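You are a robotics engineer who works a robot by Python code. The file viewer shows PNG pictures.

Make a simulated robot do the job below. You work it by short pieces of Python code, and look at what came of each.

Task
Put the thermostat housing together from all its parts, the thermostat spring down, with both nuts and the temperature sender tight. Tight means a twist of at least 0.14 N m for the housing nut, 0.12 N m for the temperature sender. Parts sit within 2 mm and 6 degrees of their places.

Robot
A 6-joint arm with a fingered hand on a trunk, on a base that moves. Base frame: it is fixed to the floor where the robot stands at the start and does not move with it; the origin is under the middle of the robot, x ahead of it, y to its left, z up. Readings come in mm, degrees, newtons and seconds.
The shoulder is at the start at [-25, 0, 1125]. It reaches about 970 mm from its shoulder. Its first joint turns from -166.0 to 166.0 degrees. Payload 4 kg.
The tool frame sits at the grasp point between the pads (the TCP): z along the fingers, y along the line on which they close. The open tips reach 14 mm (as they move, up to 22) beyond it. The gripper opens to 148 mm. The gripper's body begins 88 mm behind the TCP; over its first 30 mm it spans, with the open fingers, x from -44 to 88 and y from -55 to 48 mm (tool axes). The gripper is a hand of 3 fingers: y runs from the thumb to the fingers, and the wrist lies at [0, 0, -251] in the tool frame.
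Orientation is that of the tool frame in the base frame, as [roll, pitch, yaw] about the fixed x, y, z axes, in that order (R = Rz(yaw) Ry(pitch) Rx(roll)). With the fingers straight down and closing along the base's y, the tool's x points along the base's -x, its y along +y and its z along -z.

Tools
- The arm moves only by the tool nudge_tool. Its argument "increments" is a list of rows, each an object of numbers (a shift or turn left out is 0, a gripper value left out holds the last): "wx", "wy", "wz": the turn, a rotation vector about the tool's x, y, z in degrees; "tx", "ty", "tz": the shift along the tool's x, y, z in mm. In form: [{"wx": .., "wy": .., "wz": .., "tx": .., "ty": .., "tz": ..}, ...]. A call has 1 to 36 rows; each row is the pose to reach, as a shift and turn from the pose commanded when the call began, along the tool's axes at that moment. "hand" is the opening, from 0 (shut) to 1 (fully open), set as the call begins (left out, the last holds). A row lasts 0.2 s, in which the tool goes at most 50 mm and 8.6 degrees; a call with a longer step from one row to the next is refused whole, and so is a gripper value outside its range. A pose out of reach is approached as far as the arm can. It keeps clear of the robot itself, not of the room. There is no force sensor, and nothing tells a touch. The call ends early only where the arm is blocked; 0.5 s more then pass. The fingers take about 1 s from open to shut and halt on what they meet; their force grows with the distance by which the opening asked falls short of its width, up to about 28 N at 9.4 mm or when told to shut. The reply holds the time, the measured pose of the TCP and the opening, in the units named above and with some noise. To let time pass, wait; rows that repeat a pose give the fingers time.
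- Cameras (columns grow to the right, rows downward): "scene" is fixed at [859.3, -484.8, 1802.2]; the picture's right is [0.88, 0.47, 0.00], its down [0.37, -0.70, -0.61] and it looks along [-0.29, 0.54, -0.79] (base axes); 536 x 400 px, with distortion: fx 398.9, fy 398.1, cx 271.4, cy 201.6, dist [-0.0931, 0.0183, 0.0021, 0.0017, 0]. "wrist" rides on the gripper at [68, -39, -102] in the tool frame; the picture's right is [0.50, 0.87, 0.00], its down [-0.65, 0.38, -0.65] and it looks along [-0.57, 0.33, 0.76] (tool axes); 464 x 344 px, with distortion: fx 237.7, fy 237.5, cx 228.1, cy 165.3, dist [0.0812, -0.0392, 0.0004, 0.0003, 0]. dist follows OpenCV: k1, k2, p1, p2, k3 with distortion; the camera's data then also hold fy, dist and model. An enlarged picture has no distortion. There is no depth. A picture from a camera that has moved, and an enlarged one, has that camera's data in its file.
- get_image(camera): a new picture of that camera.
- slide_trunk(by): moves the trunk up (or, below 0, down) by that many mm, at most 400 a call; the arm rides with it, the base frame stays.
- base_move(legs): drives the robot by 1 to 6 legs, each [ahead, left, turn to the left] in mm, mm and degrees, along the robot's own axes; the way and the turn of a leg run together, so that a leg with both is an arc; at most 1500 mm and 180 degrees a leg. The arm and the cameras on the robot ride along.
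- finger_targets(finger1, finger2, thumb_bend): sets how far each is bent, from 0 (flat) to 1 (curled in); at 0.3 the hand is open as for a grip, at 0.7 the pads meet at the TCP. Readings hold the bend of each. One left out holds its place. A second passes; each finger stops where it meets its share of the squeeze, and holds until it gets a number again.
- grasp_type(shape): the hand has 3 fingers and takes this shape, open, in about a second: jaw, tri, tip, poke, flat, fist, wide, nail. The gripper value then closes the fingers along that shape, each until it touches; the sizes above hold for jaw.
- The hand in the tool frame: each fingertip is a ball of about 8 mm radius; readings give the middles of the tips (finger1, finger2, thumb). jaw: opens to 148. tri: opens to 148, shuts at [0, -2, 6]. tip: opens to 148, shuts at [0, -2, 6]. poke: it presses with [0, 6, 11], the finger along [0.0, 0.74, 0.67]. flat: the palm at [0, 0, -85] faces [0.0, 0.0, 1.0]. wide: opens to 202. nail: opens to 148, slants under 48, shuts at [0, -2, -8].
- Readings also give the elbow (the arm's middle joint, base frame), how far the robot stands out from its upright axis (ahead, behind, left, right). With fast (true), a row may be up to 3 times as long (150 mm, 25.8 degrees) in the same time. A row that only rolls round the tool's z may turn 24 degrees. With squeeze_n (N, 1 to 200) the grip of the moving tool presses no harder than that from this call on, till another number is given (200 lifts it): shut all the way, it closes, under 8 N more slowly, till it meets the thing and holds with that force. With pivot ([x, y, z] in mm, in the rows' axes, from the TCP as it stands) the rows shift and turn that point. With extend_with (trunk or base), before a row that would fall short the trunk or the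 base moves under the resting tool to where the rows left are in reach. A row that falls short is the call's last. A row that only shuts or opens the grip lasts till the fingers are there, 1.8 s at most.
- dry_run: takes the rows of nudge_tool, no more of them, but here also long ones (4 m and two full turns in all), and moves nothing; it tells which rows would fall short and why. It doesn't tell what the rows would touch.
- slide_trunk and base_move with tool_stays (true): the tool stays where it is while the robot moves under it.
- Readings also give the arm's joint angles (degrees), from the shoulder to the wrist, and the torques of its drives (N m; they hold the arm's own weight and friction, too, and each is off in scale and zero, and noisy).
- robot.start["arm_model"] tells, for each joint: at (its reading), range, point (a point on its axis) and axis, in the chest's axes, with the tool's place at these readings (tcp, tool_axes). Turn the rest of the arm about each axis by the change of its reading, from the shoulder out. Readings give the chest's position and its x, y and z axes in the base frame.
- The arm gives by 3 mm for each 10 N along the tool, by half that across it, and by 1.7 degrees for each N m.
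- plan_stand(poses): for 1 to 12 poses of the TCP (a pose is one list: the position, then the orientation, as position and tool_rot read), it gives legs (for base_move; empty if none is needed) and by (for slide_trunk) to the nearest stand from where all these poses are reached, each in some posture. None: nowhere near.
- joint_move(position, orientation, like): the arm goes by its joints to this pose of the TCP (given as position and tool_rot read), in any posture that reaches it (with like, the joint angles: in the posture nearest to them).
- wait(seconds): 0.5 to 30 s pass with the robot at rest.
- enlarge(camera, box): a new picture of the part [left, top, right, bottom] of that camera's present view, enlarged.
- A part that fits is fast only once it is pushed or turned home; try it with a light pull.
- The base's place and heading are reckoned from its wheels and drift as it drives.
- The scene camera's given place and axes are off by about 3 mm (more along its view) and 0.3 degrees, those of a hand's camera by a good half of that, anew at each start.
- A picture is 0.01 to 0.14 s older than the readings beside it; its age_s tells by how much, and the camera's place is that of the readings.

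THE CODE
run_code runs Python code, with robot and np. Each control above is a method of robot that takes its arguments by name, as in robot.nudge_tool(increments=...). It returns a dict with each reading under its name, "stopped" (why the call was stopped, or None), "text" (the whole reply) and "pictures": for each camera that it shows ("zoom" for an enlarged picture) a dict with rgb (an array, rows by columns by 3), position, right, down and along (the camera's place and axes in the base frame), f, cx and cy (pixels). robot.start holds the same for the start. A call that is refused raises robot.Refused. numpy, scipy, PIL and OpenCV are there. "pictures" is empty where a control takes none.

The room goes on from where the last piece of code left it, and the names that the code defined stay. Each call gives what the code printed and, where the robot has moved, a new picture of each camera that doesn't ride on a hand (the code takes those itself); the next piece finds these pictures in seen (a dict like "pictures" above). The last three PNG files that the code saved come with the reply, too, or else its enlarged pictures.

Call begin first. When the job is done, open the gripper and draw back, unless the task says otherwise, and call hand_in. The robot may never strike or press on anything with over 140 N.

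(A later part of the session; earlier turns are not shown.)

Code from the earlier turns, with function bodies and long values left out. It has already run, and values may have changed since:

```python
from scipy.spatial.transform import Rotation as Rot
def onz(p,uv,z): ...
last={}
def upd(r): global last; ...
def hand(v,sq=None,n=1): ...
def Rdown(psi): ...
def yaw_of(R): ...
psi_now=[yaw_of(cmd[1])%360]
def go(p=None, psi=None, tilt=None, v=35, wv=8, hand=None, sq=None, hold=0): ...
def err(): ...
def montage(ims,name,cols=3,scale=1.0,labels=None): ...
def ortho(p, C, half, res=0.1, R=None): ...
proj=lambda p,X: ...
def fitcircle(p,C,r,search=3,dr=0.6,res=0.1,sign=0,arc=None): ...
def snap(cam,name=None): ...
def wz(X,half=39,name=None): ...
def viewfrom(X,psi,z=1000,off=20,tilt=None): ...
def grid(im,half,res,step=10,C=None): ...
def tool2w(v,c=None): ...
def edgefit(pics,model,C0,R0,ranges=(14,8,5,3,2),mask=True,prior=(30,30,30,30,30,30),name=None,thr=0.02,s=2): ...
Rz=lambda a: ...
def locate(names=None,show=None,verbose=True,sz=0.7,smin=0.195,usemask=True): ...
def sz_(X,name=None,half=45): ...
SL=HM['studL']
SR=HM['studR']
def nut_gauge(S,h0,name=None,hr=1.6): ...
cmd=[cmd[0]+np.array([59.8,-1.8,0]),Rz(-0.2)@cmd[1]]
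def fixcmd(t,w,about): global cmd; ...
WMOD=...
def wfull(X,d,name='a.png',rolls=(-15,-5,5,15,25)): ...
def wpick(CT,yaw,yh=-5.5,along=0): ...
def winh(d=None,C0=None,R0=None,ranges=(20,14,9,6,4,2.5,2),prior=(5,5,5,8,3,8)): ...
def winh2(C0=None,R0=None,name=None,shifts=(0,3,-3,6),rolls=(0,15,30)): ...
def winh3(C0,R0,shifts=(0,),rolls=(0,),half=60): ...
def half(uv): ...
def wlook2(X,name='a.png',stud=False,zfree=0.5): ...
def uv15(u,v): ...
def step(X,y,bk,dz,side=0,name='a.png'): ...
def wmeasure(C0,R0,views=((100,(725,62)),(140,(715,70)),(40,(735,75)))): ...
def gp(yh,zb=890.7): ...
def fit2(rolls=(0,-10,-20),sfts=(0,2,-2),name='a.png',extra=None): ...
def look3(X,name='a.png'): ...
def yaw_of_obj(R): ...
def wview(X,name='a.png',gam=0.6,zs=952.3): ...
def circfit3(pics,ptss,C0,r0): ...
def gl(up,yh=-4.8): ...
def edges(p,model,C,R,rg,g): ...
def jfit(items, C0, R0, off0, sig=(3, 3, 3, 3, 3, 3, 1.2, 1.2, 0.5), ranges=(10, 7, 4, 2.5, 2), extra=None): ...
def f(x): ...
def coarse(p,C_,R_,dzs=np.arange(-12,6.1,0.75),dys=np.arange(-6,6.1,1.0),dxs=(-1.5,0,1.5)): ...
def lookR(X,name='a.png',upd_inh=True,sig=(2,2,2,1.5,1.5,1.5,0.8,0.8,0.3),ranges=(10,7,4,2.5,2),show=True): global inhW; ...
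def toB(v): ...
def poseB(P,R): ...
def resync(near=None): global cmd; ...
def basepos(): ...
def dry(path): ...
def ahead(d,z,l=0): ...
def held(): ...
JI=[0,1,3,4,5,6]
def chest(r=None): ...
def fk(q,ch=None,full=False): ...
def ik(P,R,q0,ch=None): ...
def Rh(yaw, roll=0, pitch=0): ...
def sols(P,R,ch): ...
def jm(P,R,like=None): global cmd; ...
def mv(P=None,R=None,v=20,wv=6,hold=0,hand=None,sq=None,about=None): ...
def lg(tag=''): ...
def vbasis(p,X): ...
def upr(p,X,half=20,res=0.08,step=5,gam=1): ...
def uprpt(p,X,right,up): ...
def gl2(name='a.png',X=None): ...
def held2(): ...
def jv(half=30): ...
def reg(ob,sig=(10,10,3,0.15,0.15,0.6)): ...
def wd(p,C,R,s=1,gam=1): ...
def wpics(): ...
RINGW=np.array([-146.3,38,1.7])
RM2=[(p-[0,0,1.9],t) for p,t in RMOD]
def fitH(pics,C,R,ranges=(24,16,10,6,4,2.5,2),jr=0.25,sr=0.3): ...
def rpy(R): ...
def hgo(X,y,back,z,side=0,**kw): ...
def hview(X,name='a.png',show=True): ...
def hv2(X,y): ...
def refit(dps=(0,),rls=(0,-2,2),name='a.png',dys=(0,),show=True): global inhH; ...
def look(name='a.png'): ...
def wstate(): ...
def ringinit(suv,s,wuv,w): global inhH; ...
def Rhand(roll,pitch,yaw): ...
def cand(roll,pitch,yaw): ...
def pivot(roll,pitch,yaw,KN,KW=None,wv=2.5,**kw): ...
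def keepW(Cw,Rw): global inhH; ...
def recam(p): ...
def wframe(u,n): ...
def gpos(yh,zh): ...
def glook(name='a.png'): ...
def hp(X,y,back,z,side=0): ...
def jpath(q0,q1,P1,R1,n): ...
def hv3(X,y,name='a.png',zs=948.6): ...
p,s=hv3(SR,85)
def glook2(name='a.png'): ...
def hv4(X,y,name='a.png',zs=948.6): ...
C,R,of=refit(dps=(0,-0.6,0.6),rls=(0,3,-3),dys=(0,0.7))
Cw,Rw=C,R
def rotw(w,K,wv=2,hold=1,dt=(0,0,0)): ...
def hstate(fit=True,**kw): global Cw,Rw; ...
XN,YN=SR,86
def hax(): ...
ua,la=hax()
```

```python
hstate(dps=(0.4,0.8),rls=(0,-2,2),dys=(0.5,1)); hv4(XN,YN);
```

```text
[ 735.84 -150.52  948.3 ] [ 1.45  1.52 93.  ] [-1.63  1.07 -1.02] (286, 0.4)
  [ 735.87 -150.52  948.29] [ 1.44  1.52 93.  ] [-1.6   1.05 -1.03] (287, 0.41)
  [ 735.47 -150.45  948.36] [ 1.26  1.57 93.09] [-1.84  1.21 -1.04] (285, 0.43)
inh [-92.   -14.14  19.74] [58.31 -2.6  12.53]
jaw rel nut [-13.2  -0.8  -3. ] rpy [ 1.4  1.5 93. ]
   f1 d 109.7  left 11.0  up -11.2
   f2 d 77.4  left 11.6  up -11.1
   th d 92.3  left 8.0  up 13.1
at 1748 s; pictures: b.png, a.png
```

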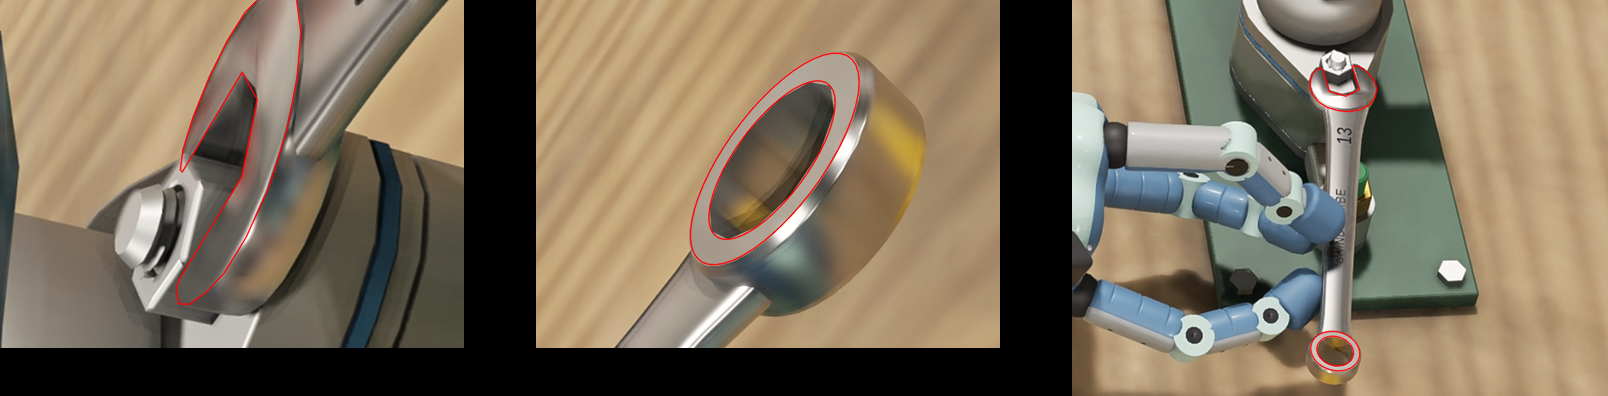

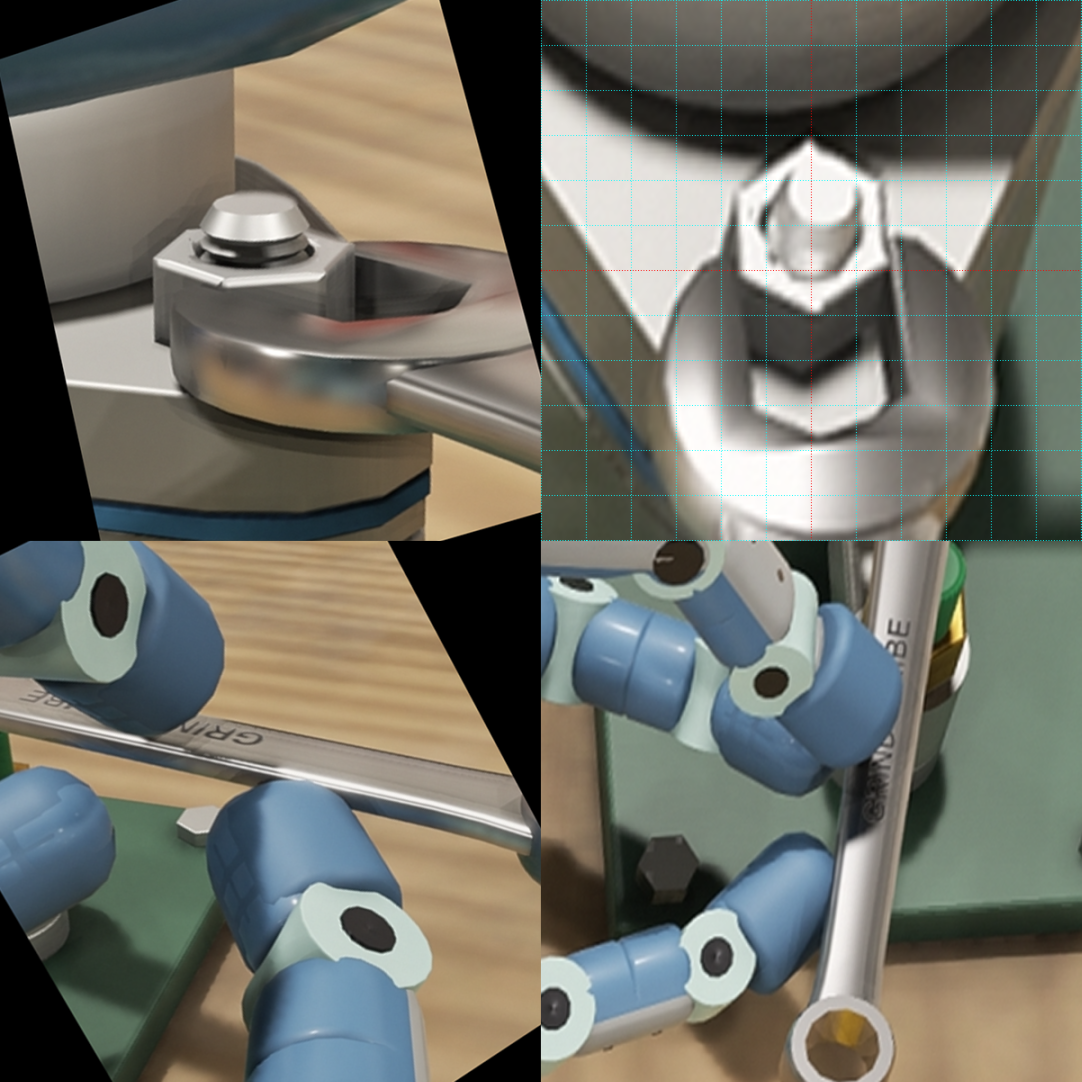

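```python
print('ring before',Cw+Rw@RINGW); mv(cmd[0]+[0,0,-3],v=1,hold=2); lg(); hstate(dps=(0,-0.8,-1.6),rls=(0,2),dys=(0,0.7)); print('ring after',Cw+Rw@RINGW); hv4(XN,YN);
```

```text
ring before [ 705.61 -298.26  954.89]
 t 1749.4 P [ 701.1 -239.1  944.9] err [ 1.5 -1.7 -1.2] [ 0.3  0.2 -0.3] tq [ -1.63 -20.22  -3.58  -0.28   1.12  -0.1 ] r [17.7 17.7 15.2] tz [5.5 5.7 6. ] q [ -11.   46.  115. -158.   70.  -12.]
  [ 734.12 -151.28  949.62] [ 7.74 -0.12 92.78] [-1.45  0.57 -0.53] (147, 0.59)
  [ 735.64 -151.58  948.74] [ 7.08  0.37 92.36] [-0.37 -0.41 -0.66] (151, 0.63)
  [ 734.   -150.82  951.51] [ 0.86  0.37 93.35] [-1.65  1.42 -0.  ] (142, 0.6)
inh [-90.53 -18.    17.49] [59.75 -6.42 10.23]
jaw rel nut [-13.6   1.1  -2.1] rpy [ 7.7 -0.1 92.8]
   f1 d 108.2  left 7.4  up -14.2
   f2 d 77.1  left 8.7  up -16.4
   th d 91.0  left 7.0  up 8.1
ring after [ 703.85 -298.98  956.17]
at 1750 s; pictures: scene, b.png, a.png
```

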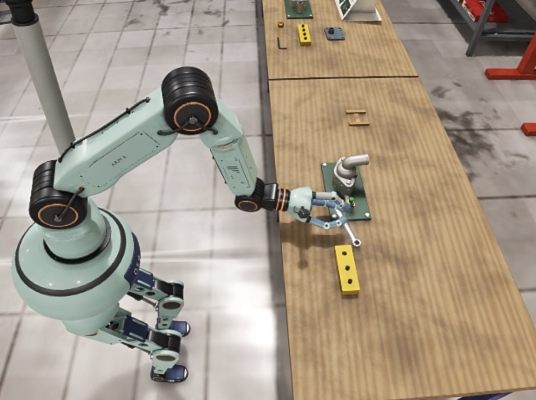

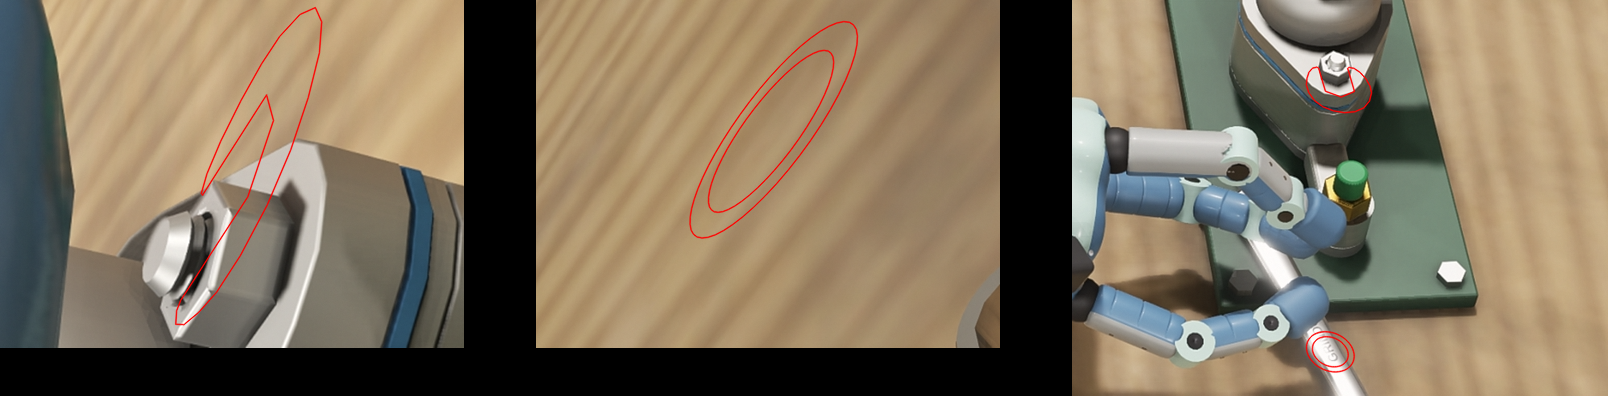

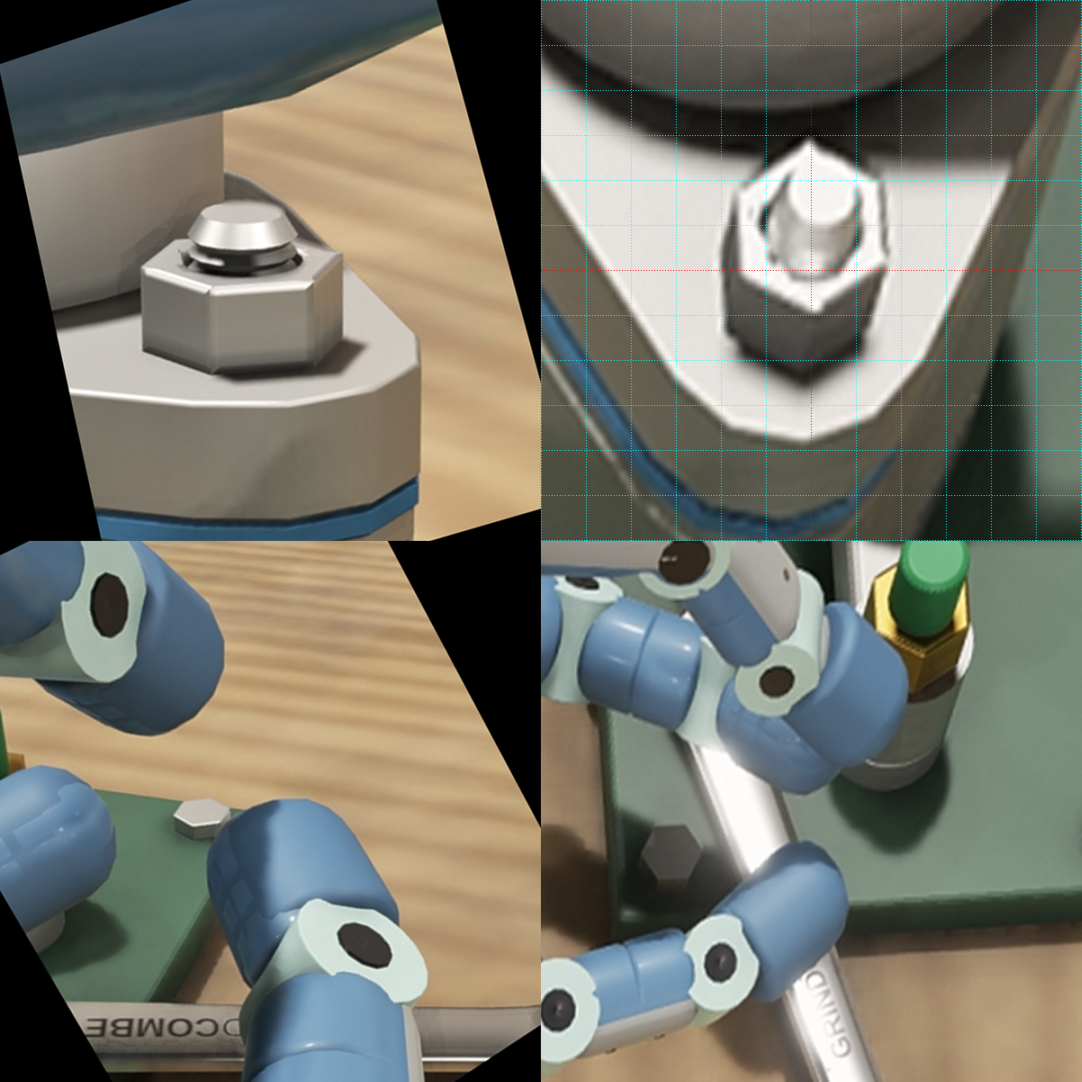

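```python
mv(cmd[0]+[-15,-10,40],v=10); mv([690,-300,1080],v=25,hold=1); upd(robot.grasp_type(shape='nail')); hand(34/148,sq=6,n=2)
Pt=np.array([680,-260,1060.]); q,e=ik(Pt,Rdown(115),[0,30,0,70,0,70,-25]); print(q,e)
jm(Pt,Rdown(115),q); psi_now[0]=115; lg()
X=np.array([715,-255,888.]); s=sz_(X,None,50); montage([s,grid(ortho(s,X,100,0.4),100,0.4,10),snap('wrist')],'a.png',3)
```

```text
[ -2.52  39.19   0.    56.2   -0.35  76.93 -22.37] 8.955653471469289e-12
time_s: 1760.9
position: [716.9, 124.2, 1059.1]
tool_rot: [-179.9, 0.2, 145.7]
opening: 33.9
shape: nail
bend: [0.66, 0.66, 0.54]
fingertips: [[21.9, 13.2, -7.9], [-21.1, 11.9, -7.8], [-0.1, -25.4, -8
 t 1760.9 P [ 680. -260. 1060.] err [-0.6 -0.4 -0.9] [-0.2  0.  -0.1] tq [ -0.92 -22.46  -7.08  -0.14   0.1   -0.09] r [25.6 24.2 25.4] tz [-7.9 -7.8 -8.7] q [ -2.  39.  56.  -0.  77. -22.]
at 1761 s; pictures: scene, a.png
```

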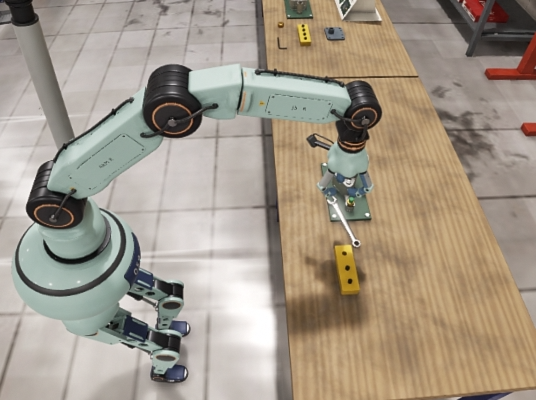

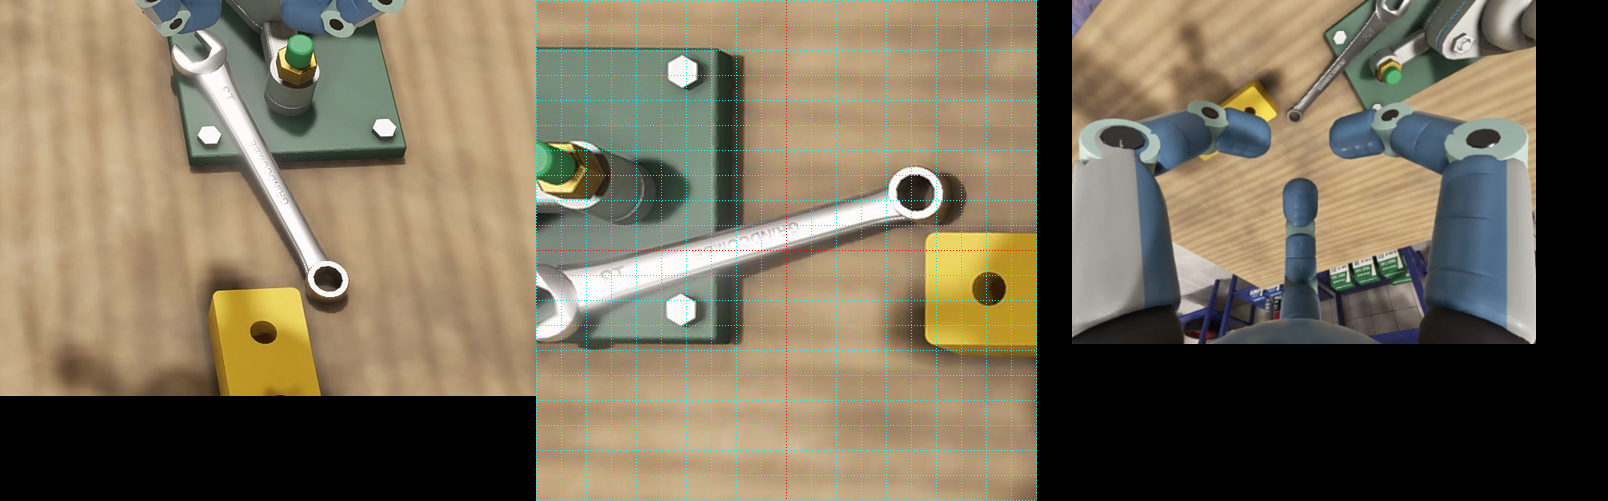

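```python
hand(110/148,n=1); viewfrom(SR,205,1050,25); dd=locate(['studR','studL','bNR','bFR','bNL'],smin=0.2,verbose=False)
g,im=nut_gauge(SR,-3.8); print(g); g2,im2=nut_gauge(SL,-3.8); print(g2)
Rw=Rz(107+14.6); Cw=np.array([692,-165,896.2]); s=sz_(np.array([715,-240,895.]),None,45)
Cw,Rw,q=edgefit([s],WMOD+RM2,Cw,Rw,ranges=(16,10,6,4,2.5,2),mask=False,prior=(9,9,0.3,0.3,1,8)); print(Cw,rpy(Rw),q)
montage([im,im2,wd(s,Cw,Rw)],'a.png',3)
```

```text
offset [-1.6   2.19  0.81 -0.12 -0.04  0.42] n 4 rms 0.039
{'yaw': np.float64(29.0), 'h': np.float64(-3.4), 'sc': 0.41, 'off': array([ 1.33, -2.63]), 'ss': np.float64(0.31)}
{'yaw': np.float64(8.0), 'h': np.float64(-4.3), 'sc': 0.28, 'off': array([ 2.17, -2.59]), 'ss': np.float64(0.29)}
[ 691.72 -160.73  896.21] [ -3.72  -4.95 123.19] (150, 0.35)
at 1765 s; pictures: scene, a.png
```

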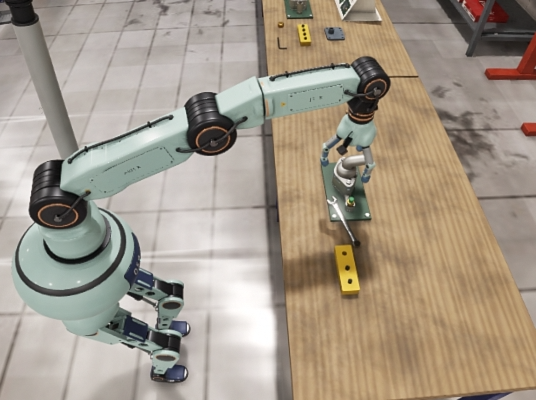

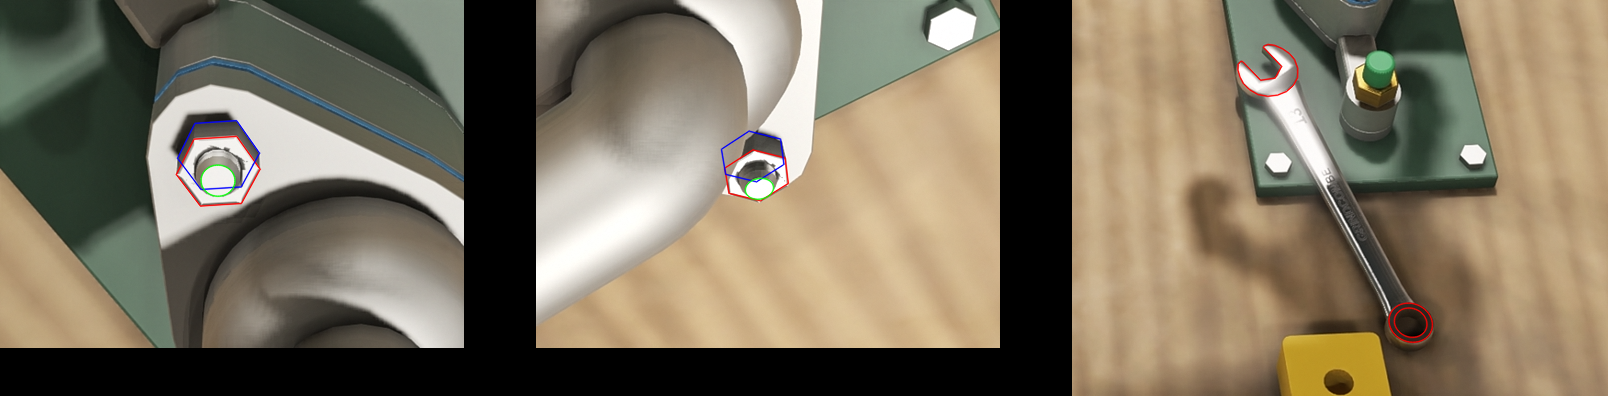

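```python
fixcmd(np.array([-1.4,2.0,0.6]),np.array([0,0,0.3]),cmd[0].copy()); OFF=np.zeros(3)
go([715,-250,1040],205,v=25); go([715,-245,1040],-71.4,wv=20,hand=40/148); go([716,-236,975],-71.4,v=15,hold=2); lg()
dd=locate(['studR','studL','bNR','bFR','bNL'],smin=0.2,verbose=False)
keepW(Cw,Rw); Cw,Rw,of=refit(dps=(0,1.5,3,4.5),rls=(0,3),dys=(0,))
```

```text
t 1771.4 P [ 716. -236.  975.] err [ 1.4 -3.3 -2.1] [-0.   0.1 -0.3] tq [ -1.14 -24.8   -7.27  -0.17  -0.08  -0.06] r [27.4 28.  28. ] tz [-8.4 -8.7 -8.2] q [ -4.  52.  47.  -0.  74. 166.]
offset [ 1.34 -0.77 -0.86 -0.    0.01 -0.04] n 3 rms 0.104
  [ 691.61 -160.87  892.21] [ -4.53  -4.24 123.21] [-0.34 -1.36 -0.84] (183, 0.35)
  [ 691.29 -161.12  896.77] [ -5.17  -4.17 123.  ] [-0.19  0.43 -0.08] (187, 0.37)
  [ 691.58 -161.36  897.19] [ -3.35  -4.57 122.96] [ 0.2   0.54 -0.16] (186, 0.38)
inh [-78.99  -0.85  82.79] [71.69 -0.83 94.91]
at 1771 s; pictures: scene, a.png
```

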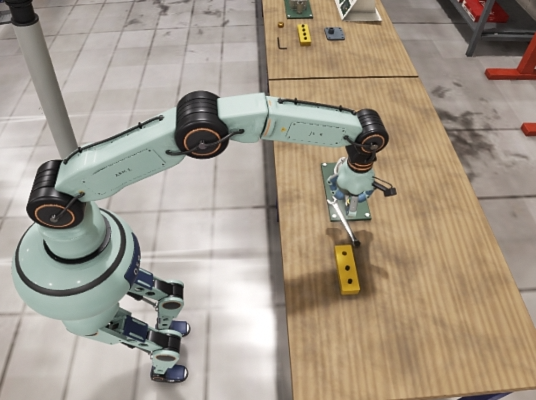

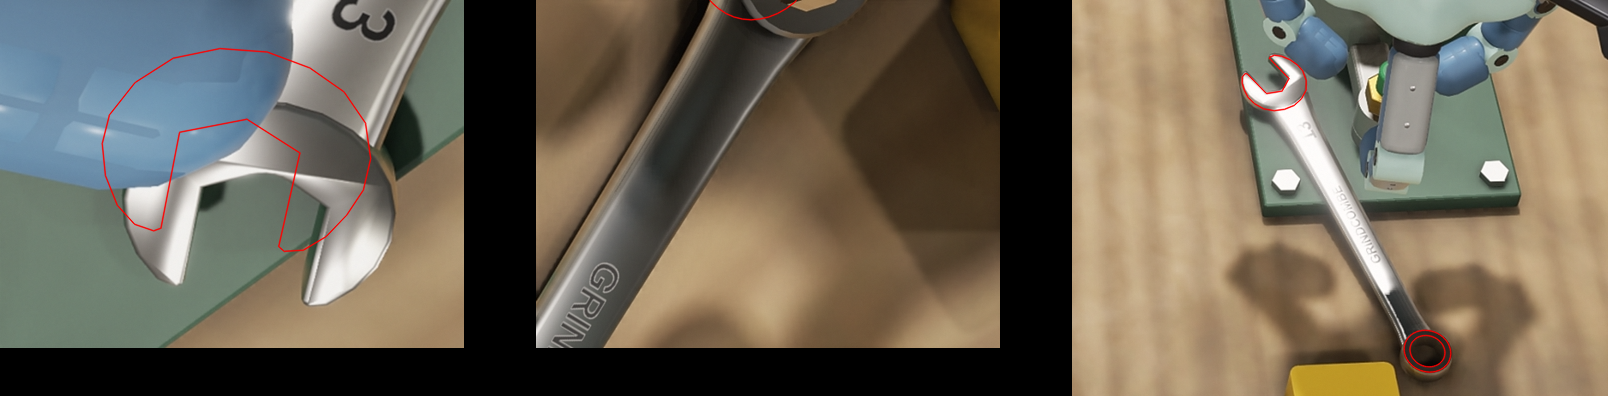

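```python
fixcmd(np.array([0.7,-0.4,-0.6]),np.zeros(3),cmd[0].copy())
go([724,-265,990],-71.4,hold=2)
Rg_=onz(s,proj(s,Cw+Rw@RINGW)[0],888.4); Cj=onz(s,proj(s,Cw)[0],901); dv=Cj-Rg_; print(Rg_,Cj,np.linalg.norm(dv))
Rw=Rz(np.degrees(np.arctan2(dv[1],dv[0])))@Rot.from_euler('y',-np.degrees(np.arcsin((dv[2]+1.7)/151)),degrees=True).as_matrix()@Rz(14.6); Cw=Rg_-Rw@RINGW
keepW(Cw,Rw); Cw,Rw,of=refit(dps=(0,1,-1),rls=(0,3,-3),dys=(0,))
```

```text
[ 737.25 -308.63  888.4 ] [ 689.5  -167.53  901.  ] 149.49091121606915
  [ 689.77 -164.2   901.92] [ -4.66  -3.58 122.71] [-0.47  1.23  0.07] (296, 0.48)
  [ 688.34 -164.42  898.85] [ -1.85  -3.61 123.16] [-1.13  0.62 -0.1 ] (258, 0.4)
  [ 688.79 -164.48  902.02] [  0.02  -5.36 123.01] [-1.28  0.63  0.17] (263, 0.42)
inh [-106.46    0.29   88.08] [44.34  1.58 98.61]
at 1772 s; pictures: scene, a.png
```

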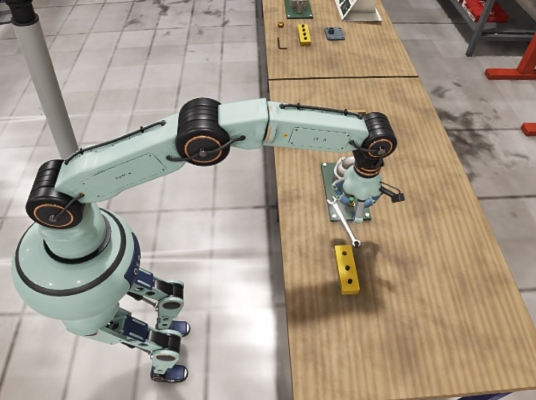

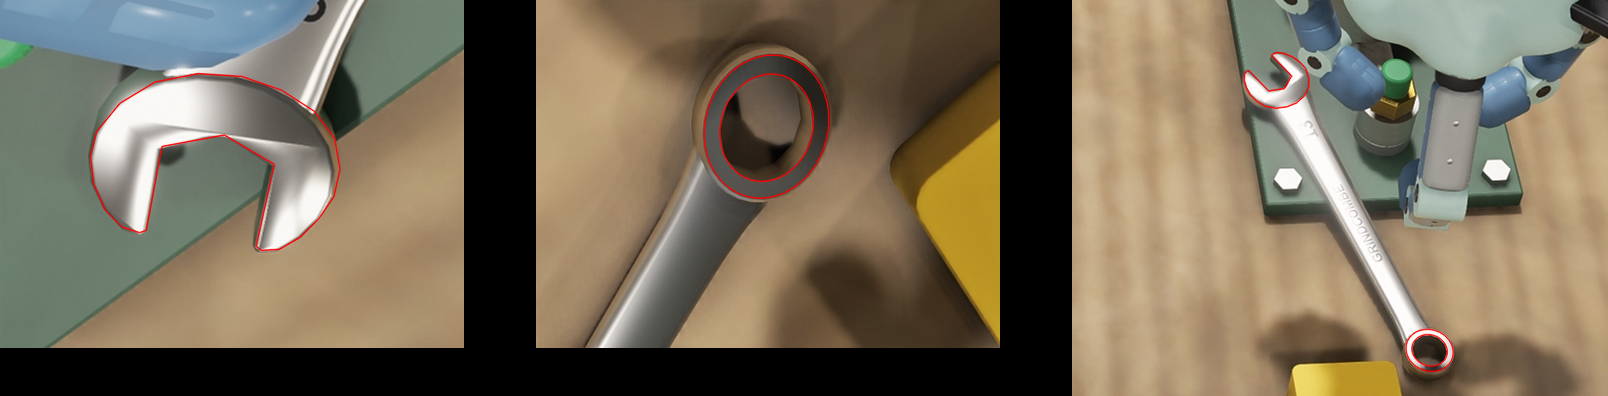

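```python
Ax=Rw@Rz(-14.6); uu=Ax[:,0]; G=Cw+Ax@np.array([-81,0,-2.6]); yy=np.cross([0,0,-1.],-uu); yy/=np.linalg.norm(yy); Rg=np.c_[-uu,yy,np.cross(-uu,yy)]; print(G,rpy(Rg))
def gpos(yh,zh): return G-Rg@np.array([0,yh,zh])
hand(31/148,sq=6,n=1)
mv(gpos(-5,25),Rg,v=15,hold=1); mv(gpos(-5,5),v=6,hold=1); lg(); b=np.array(last['joint torques'])
for zh in (2,0,-1.2,-2.4):
    mv(gpos(-5,zh),v=3,hold=1); lg(); T=np.array(last['joint torques'])-b
    if T[1]+T[3]>1.6: break
keepW(Cw,Rw); glook()
```

```text
[ 714.96 -240.68  892.78] [180.     4.64 -71.89]
 t 1776.4 P [ 710.3 -242.6  897.8] err [-0.8 -0.8 -0.2] [-0.2  0.1 -0.2] tq [ -0.77 -25.53  -6.82  -0.1   -0.06  -0.07] r [23.6 23.2 24.2] tz [-7.7 -8.3 -8.4] q [ -2.  56.  51.   4.  67. 162.]
 t 1777.1 P [ 710.3 -242.4  894.8] err [ 0.1 -2.6  1.2] [-0.2  0.1 -0.2] tq [ -1.08 -24.89  -7.46  -0.1   -0.01  -0.06] r [23.6 23.2 24.2] tz [-7.7 -8.3 -8.4] q [ -2.  56.  51.   4.  67. 162.]
 t 1777.9 P [ 710.2 -242.2  892.8] err [ 0.9 -2.3 -0.1] [-0.2  0.1 -0.2] tq [ -1.15 -24.92  -7.23  -0.14   0.    -0.06] r [23.6 23.2 24.2] tz [-7.7 -8.3 -8.4] q [ -2.  56.  51.   4.  66. 162.]
 t 1778.4 P [ 710.2 -242.1  891.6] err [ 1.1 -1.9  0.3] [-0.2  0.1 -0.2] tq [ -1.32 -24.97  -7.25  -0.08  -0.04  -0.07] r [23.6 23.2 24.2] tz [-7.7 -8.3 -8.4] q [ -2.  56.  51.   4.  66. 162.]
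 t 1779.1 P [ 710.1 -242.1  890.4] err [-1.  -1.6 -0.9] [-0.2  0.1 -0.2] tq [ -1.29 -25.17  -7.25  -0.15   0.02  -0.07] r [23.6 23.2 24.2] tz [-7.7 -8.3 -8.4] q [ -2.  56.  52.   4.  66. 162.]
at 1779 s; pictures: scene, a.png
```

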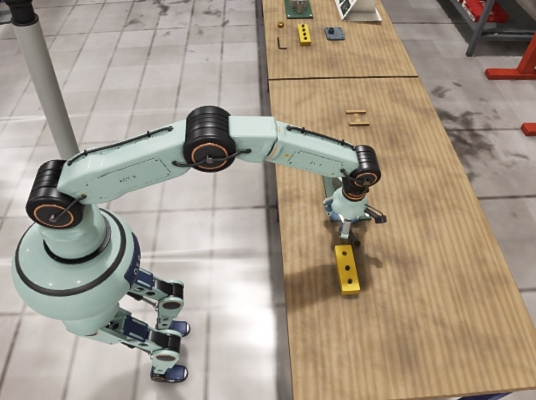

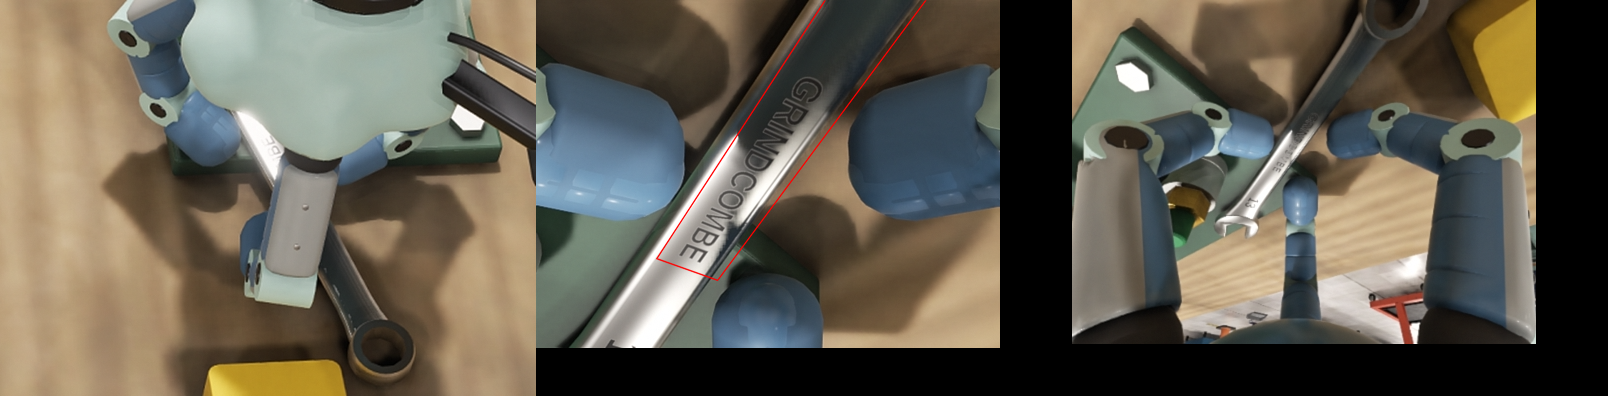

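```python
mv(gpos(-4,-3.3),v=3,hold=1); lg()
hand(0,sq=5,n=5); upd(robot.wait(seconds=1.0)); lg(); glook('b.png')
if held():
    mv(cmd[0]+[0,0,9],v=3,hold=1); lg(); glook()
```

```text
t 1779.6 P [ 711.1 -241.7  889.5] err [ 1.1 -1.6  0.5] [-0.2  0.1 -0.2] tq [ -1.09 -24.88  -7.11  -0.11   0.07  -0.05] r [23.6 23.2 24.2] tz [-7.7 -8.3 -8.4] q [ -2.  57.  51.   4.  66. 162.]
 t 1782.4 P [ 711.1 -241.7  889.5] err [ 1.  -1.6  0.7] [-0.2  0.1 -0.2] tq [ -1.26 -24.25  -6.45  -0.12   0.16  -0.08] r [ 7.9 12.5 17.5] tz [ -8.9 -10.9  -8.1] q [ -2.  56.  51.   4.  66. 162.]
 t 1783.6 P [ 711.1 -241.7  898.5] err [ 0.8 -3.7 -0.1] [-0.2  0.1 -0.2] tq [ -1.33 -25.53  -7.28  -0.15   0.07  -0.06] r [ 7.1 12.5 17.5] tz [-10.1 -10.9  -8.1] q [ -2.  56.  51.   4.  67. 162.]
at 1784 s; pictures: scene, b.png, a.png
```

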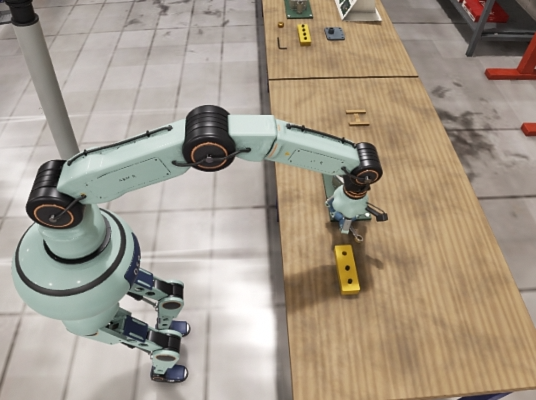

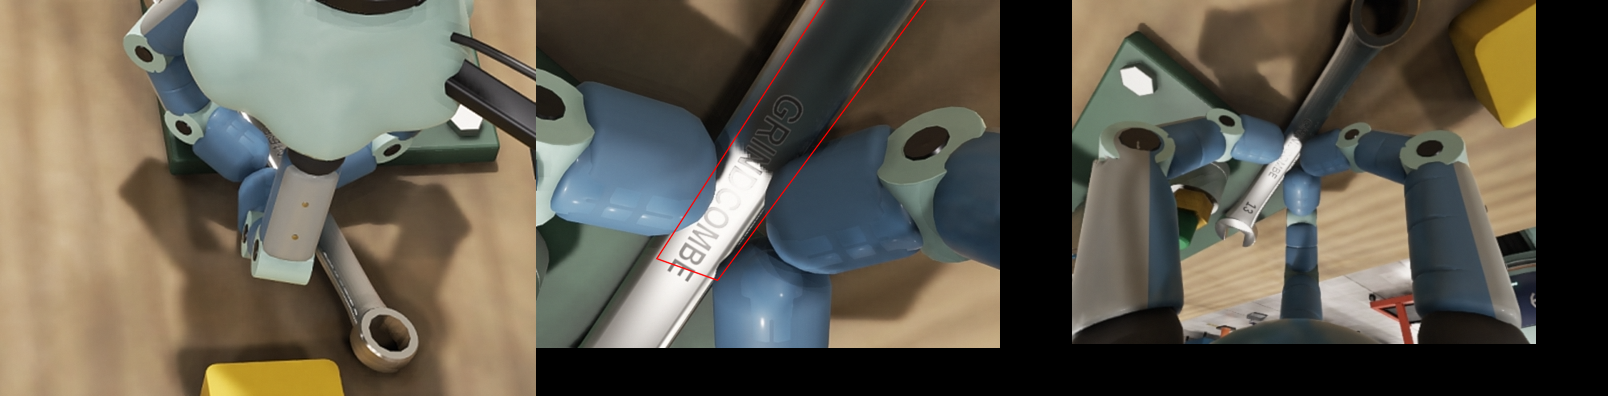

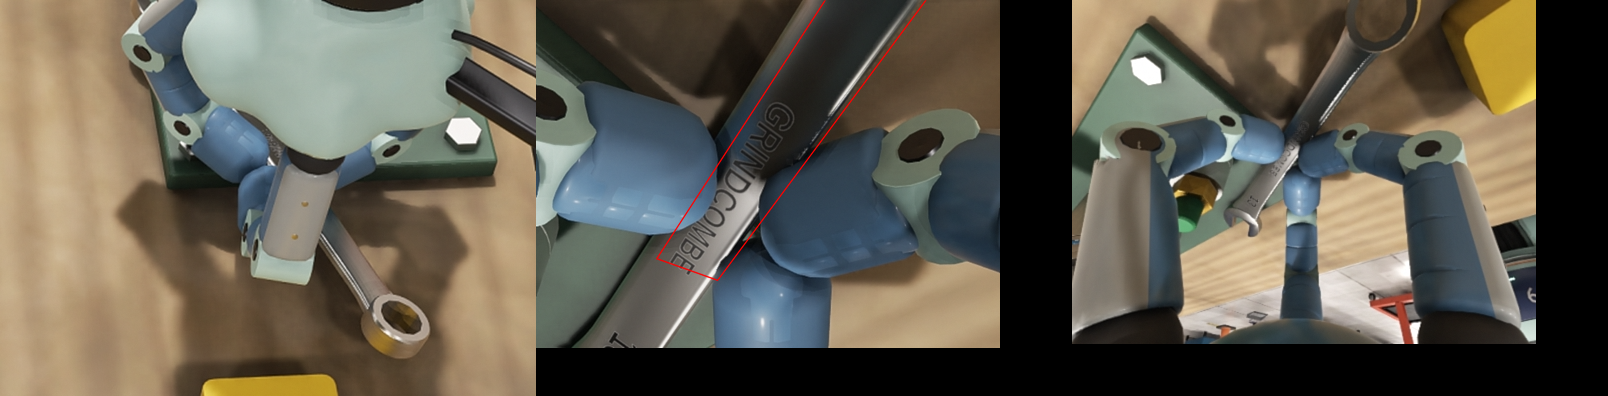

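```python
mv([706,-238,910],v=8); mv([625,-205,905],Rdown(-71.9),v=16); lg()
mv([620,-205,886],v=7,hold=1); lg(); b=np.array(last['joint torques'])
for z in (883.5,882,881,880,879):
    mv([620,-205,z],hold=1); lg(); T=np.array(last['joint torques'])-b
    if T[1]+T[3]>1.6: break
hand(30/148,n=4); mv([620,-205,895],v=5); mv([620,-205,980],v=25,hold=1); psi_now[0]=-71.9
X=np.array([620,-205,884.]); s=sz_(X,None,50); montage([s,grid(ortho(s,X,100,0.4),100,0.4,10),snap('wrist')],'a.png',3)
```

```text
t 1786.1 P [ 625. -205.  905.] err [-0.4 -1.2  0.7] [-0.   0.1 -0.3] tq [ -1.81 -21.7   -6.92  -0.08   0.04  -0.03] r [ 7.1 12.5 17.5] tz [-10.1 -10.9  -8.1] q [ -8.  40.  81.  -1.  51. 171.]
 t 1787.1 P [ 620. -205.  886.] err [ 0.8 -2.5 -1.5] [ 0.1  0.1 -0.4] tq [ -1.64 -22.79  -5.9   -0.17  -0.03  -0.05] r [ 6.7 12.1 17.5] tz [ -9.9 -11.2  -8.1] q [ -8.  42.  83.  -1.  48. 171.]
 t 1787.6 P [ 620.  -205.   883.5] err [ 0.  -1.6  0.7] [ 0.1  0.1 -0.4] tq [ -1.62 -20.87  -5.33  -0.14  -0.07  -0.04] r [ 6.7 12.1 17.5] tz [ -9.9 -11.2  -8.1] q [ -8.  42.  83.  -1.  48. 171.]
at 1791 s; pictures: scene, a.png
```

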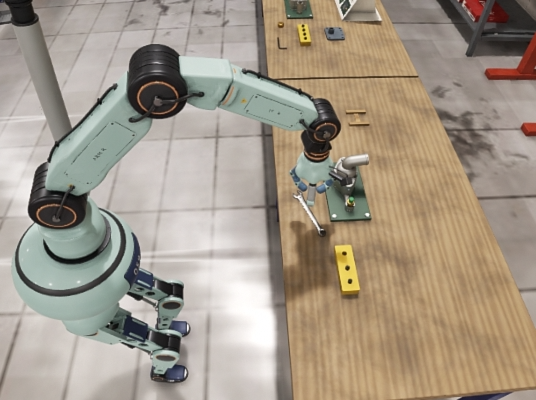

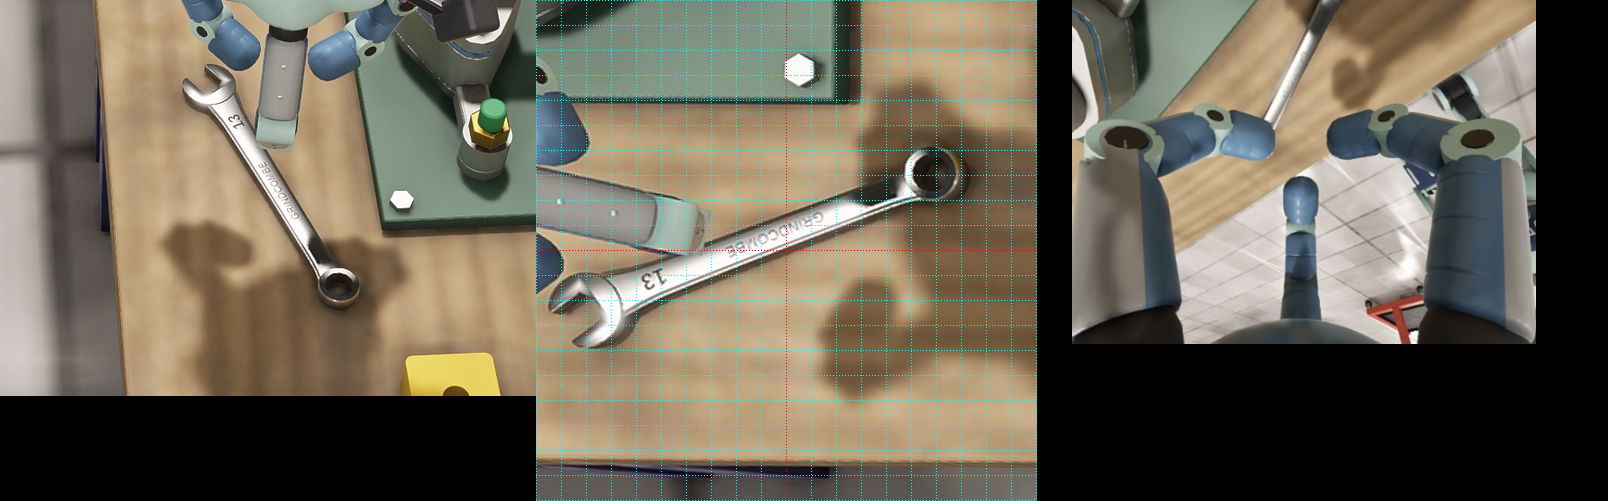

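```python
upd(robot.grasp_type(shape='jaw')); hand(70/148,sq=10,n=3)
go([630,-225,990],-20,wv=15,hold=2); dd=locate(['studR','studL','bNR','bFR','bNL'],smin=0.2,verbose=False)
Rw=Rz(111.3+14.6)@Rot.from_euler('y',0.65,degrees=True).as_matrix(); Cw=np.array([596.5,-126.5,885]); s=sz_(np.array([622,-195,885.]),None,45)
Cw,Rw,q=edgefit([s],WMOD+RM2,Cw,Rw,ranges=(16,10,6,4,2.5,2),mask=False,prior=(9,9,0.05,0.1,0.1,8)); RGc=Cw+Rw@RINGW; print(Cw,rpy(Rw),q,RGc)
p=wz(RGc,40); montage([wd(s,Cw,Rw),wd(p,Cw,Rw),snap('wrist')],'a.png',3); print(last['fingertips'])
```

```text
Traceback (most recent call last):
  File "code319", line 2, in <module>
    go([630,-225,990],-20,wv=15,hold=2); dd=locate(['studR','studL','bNR','bFR','bNL'],smin=0.2,verbose=False)
    ~~^^^^^^^^^^^^^^^^^^^^^^^^^^^^^^^^^
  File "code10", line 35, in go
    try: r=run_path(path,hand,sq)
           ~~~~~~~~^^^^^^^^^^^^^^
  File "code137", line 17, in run_path
    r=upd(robot.nudge_tool(**kw))
          ~~~~~~~~~~~~~~~~^^^^^^
Refused: row 1 steps farther than a row can; nothing moved
at 1794 s; pictures: scene
```

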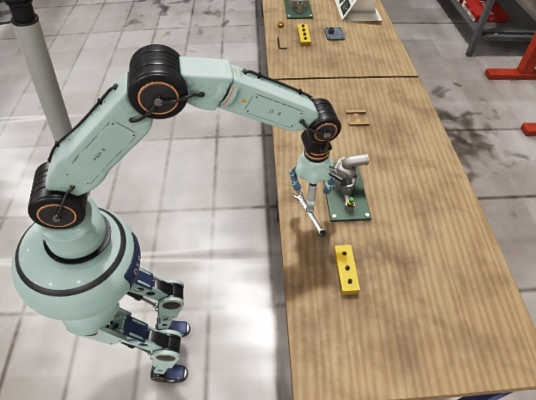

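```python
go([625,-255,985],-50,wv=8,hold=2)
Rw=Rz(111.3+14.6)@Rot.from_euler('y',0.65,degrees=True).as_matrix(); Cw=np.array([596.5,-126.5,885]); s=sz_(np.array([622,-195,885.]),None,45)
Cw,Rw,q=edgefit([s],WMOD+RM2,Cw,Rw,ranges=(16,10,6,4,2.5,2),mask=False,prior=(9,9,0.05,0.1,0.1,8)); RGc=Cw+Rw@RINGW; print(Cw,rpy(Rw),q,RGc)
th=np.array(last['fingertips'])[2]; P=RGc-Rdown(-50)@np.array([0,th[1],0]); go([P[0],P[1],925],-50,v=15,hold=2)
p=wz(RGc,40); Y,rr,ss,v=fitcircle(p,RGc,7.5,3,0.3,0.1); print(Y-RGc,rr,ss)
montage([wd(s,Cw,Rw),wd(p,Cw,Rw),snap('wrist')],'a.png',3); print(last['fingertips'])
```

```text
[ 595.3  -124.62  885.  ] [ -0.01   0.63 125.84] (138, 0.44) [ 650.13 -265.45  888.3 ]
[-0.98 -1.52  0.  ] 7.374771707696949 0.4501905924749552
[[37.6, 20.2, 6.2], [-36.8, 20.1, 6.0], [-0.2, -42.6, 4.9]]
at 1797 s; pictures: scene, a.png
```

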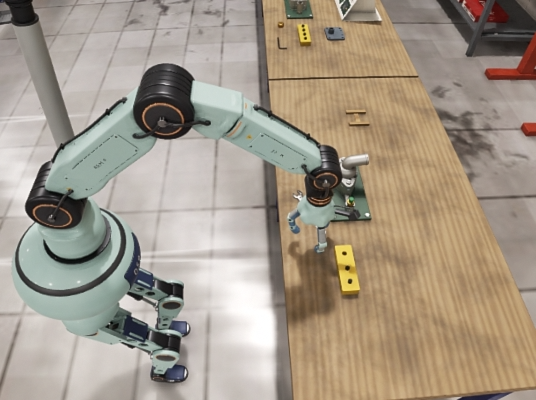

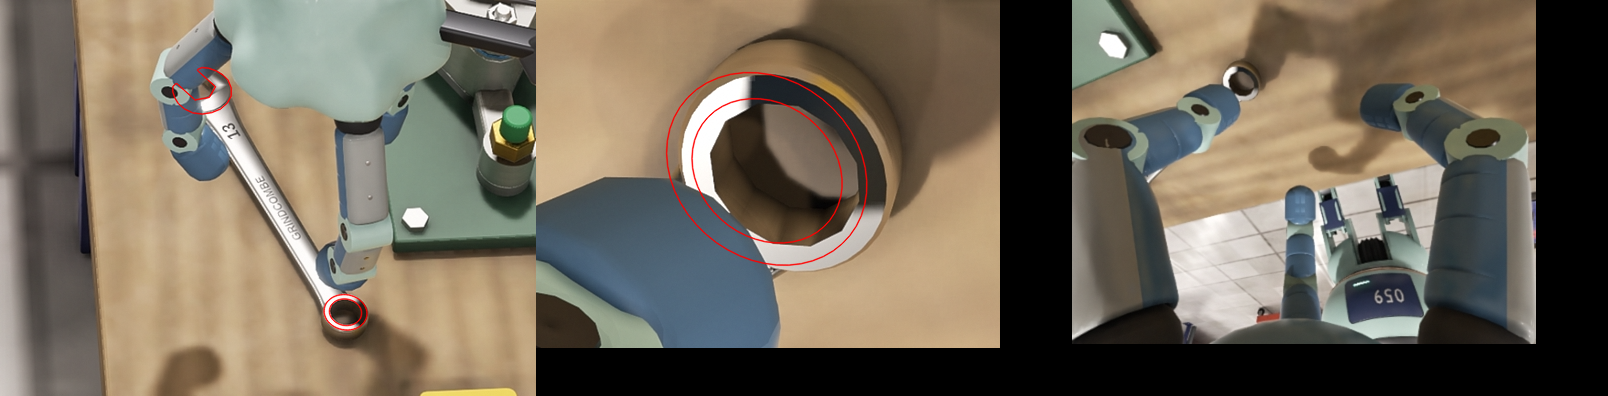

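```python
SIG=np.array([0.3,0.45,0.3,0.07,0.07,0.04])
def tq6(n=0):
    T=[np.array(last['joint torques'])[JI]]
    for k in range(n): hand_keep(); T.append(np.array(last['joint torques'])[JI])
    return np.mean(T,0)
def hand_keep(): return upd(robot.nudge_tool(increments=[{'tx':0}]))
def Jt(pt):
    P,R,pts,axs=fk(last['joint angles'],full=True); X=P+R@np.array(pt,float)
    return np.array([np.cross(a,X-p)/1000 for a,p in zip(axs,pts)]),axs
def Fest(dT,pt):
    J,_=Jt(pt); return np.linalg.lstsq(J/SIG[:,None],-dT/SIG,rcond=None)[0]   # force ON the hand, table frame
P=P+[-1,-1.5,0]
go([P[0],P[1],908],-50,v=6,hold=1); b=tq6(); go([P[0],P[1],906],-50,hold=1); b=(b+tq6())/2
for z in np.arange(904,892,-1.0):
    go([P[0],P[1],z],-50,hold=1); F=Fest(tq6()-b,th); print(z,F.round(1),last['fingertips'][2],err()[0][2].round(1))
    if F[2]>7: break
p=wz(RGc,40); montage([p,sz_(RGc,None,33)],'a.png',2,1.3)
```

```text
904.0 [ 0.1 -0.   0.1] [-0.2, -42.6, 4.9] -0.9
903.0 [-0.1  0.   0.3] [-0.2, -42.6, 4.9] -0.3
902.0 [ 0.2 -0.1 -0.5] [-0.2, -42.6, 4.9] 0.7
901.0 [ 0.5 -0.1 -1. ] [-0.2, -42.6, 4.9] 1.2
900.0 [ 0.1 -0.3 -0.1] [-0.2, -42.6, 4.9] 1.5
899.0 [ 0.3 -0.5 -0.4] [-0.2, -42.6, 4.9] 1.0
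898.0 [-0.1 -0.7  1.4] [-0.2, -42.6, 4.9] 0.9
897.0 [ 0.4 -0.8  2.1] [0.4, -41.6, 6.5] 1.8
896.0 [ 0.2 -0.7  3. ] [-0.1, -43.5, 5.8] 1.0
895.0 [ 0.1 -1.1  4.9] [-0.1, -43.5, 5.8] 1.6
894.0 [ 0.  -1.2  6.5] [-0.1, -43.5, 5.8] 2.5
893.0 [-0.3 -1.2  7.5] [-0.1, -43.5, 5.8] 3.3
at 1805 s; pictures: scene, a.png
```

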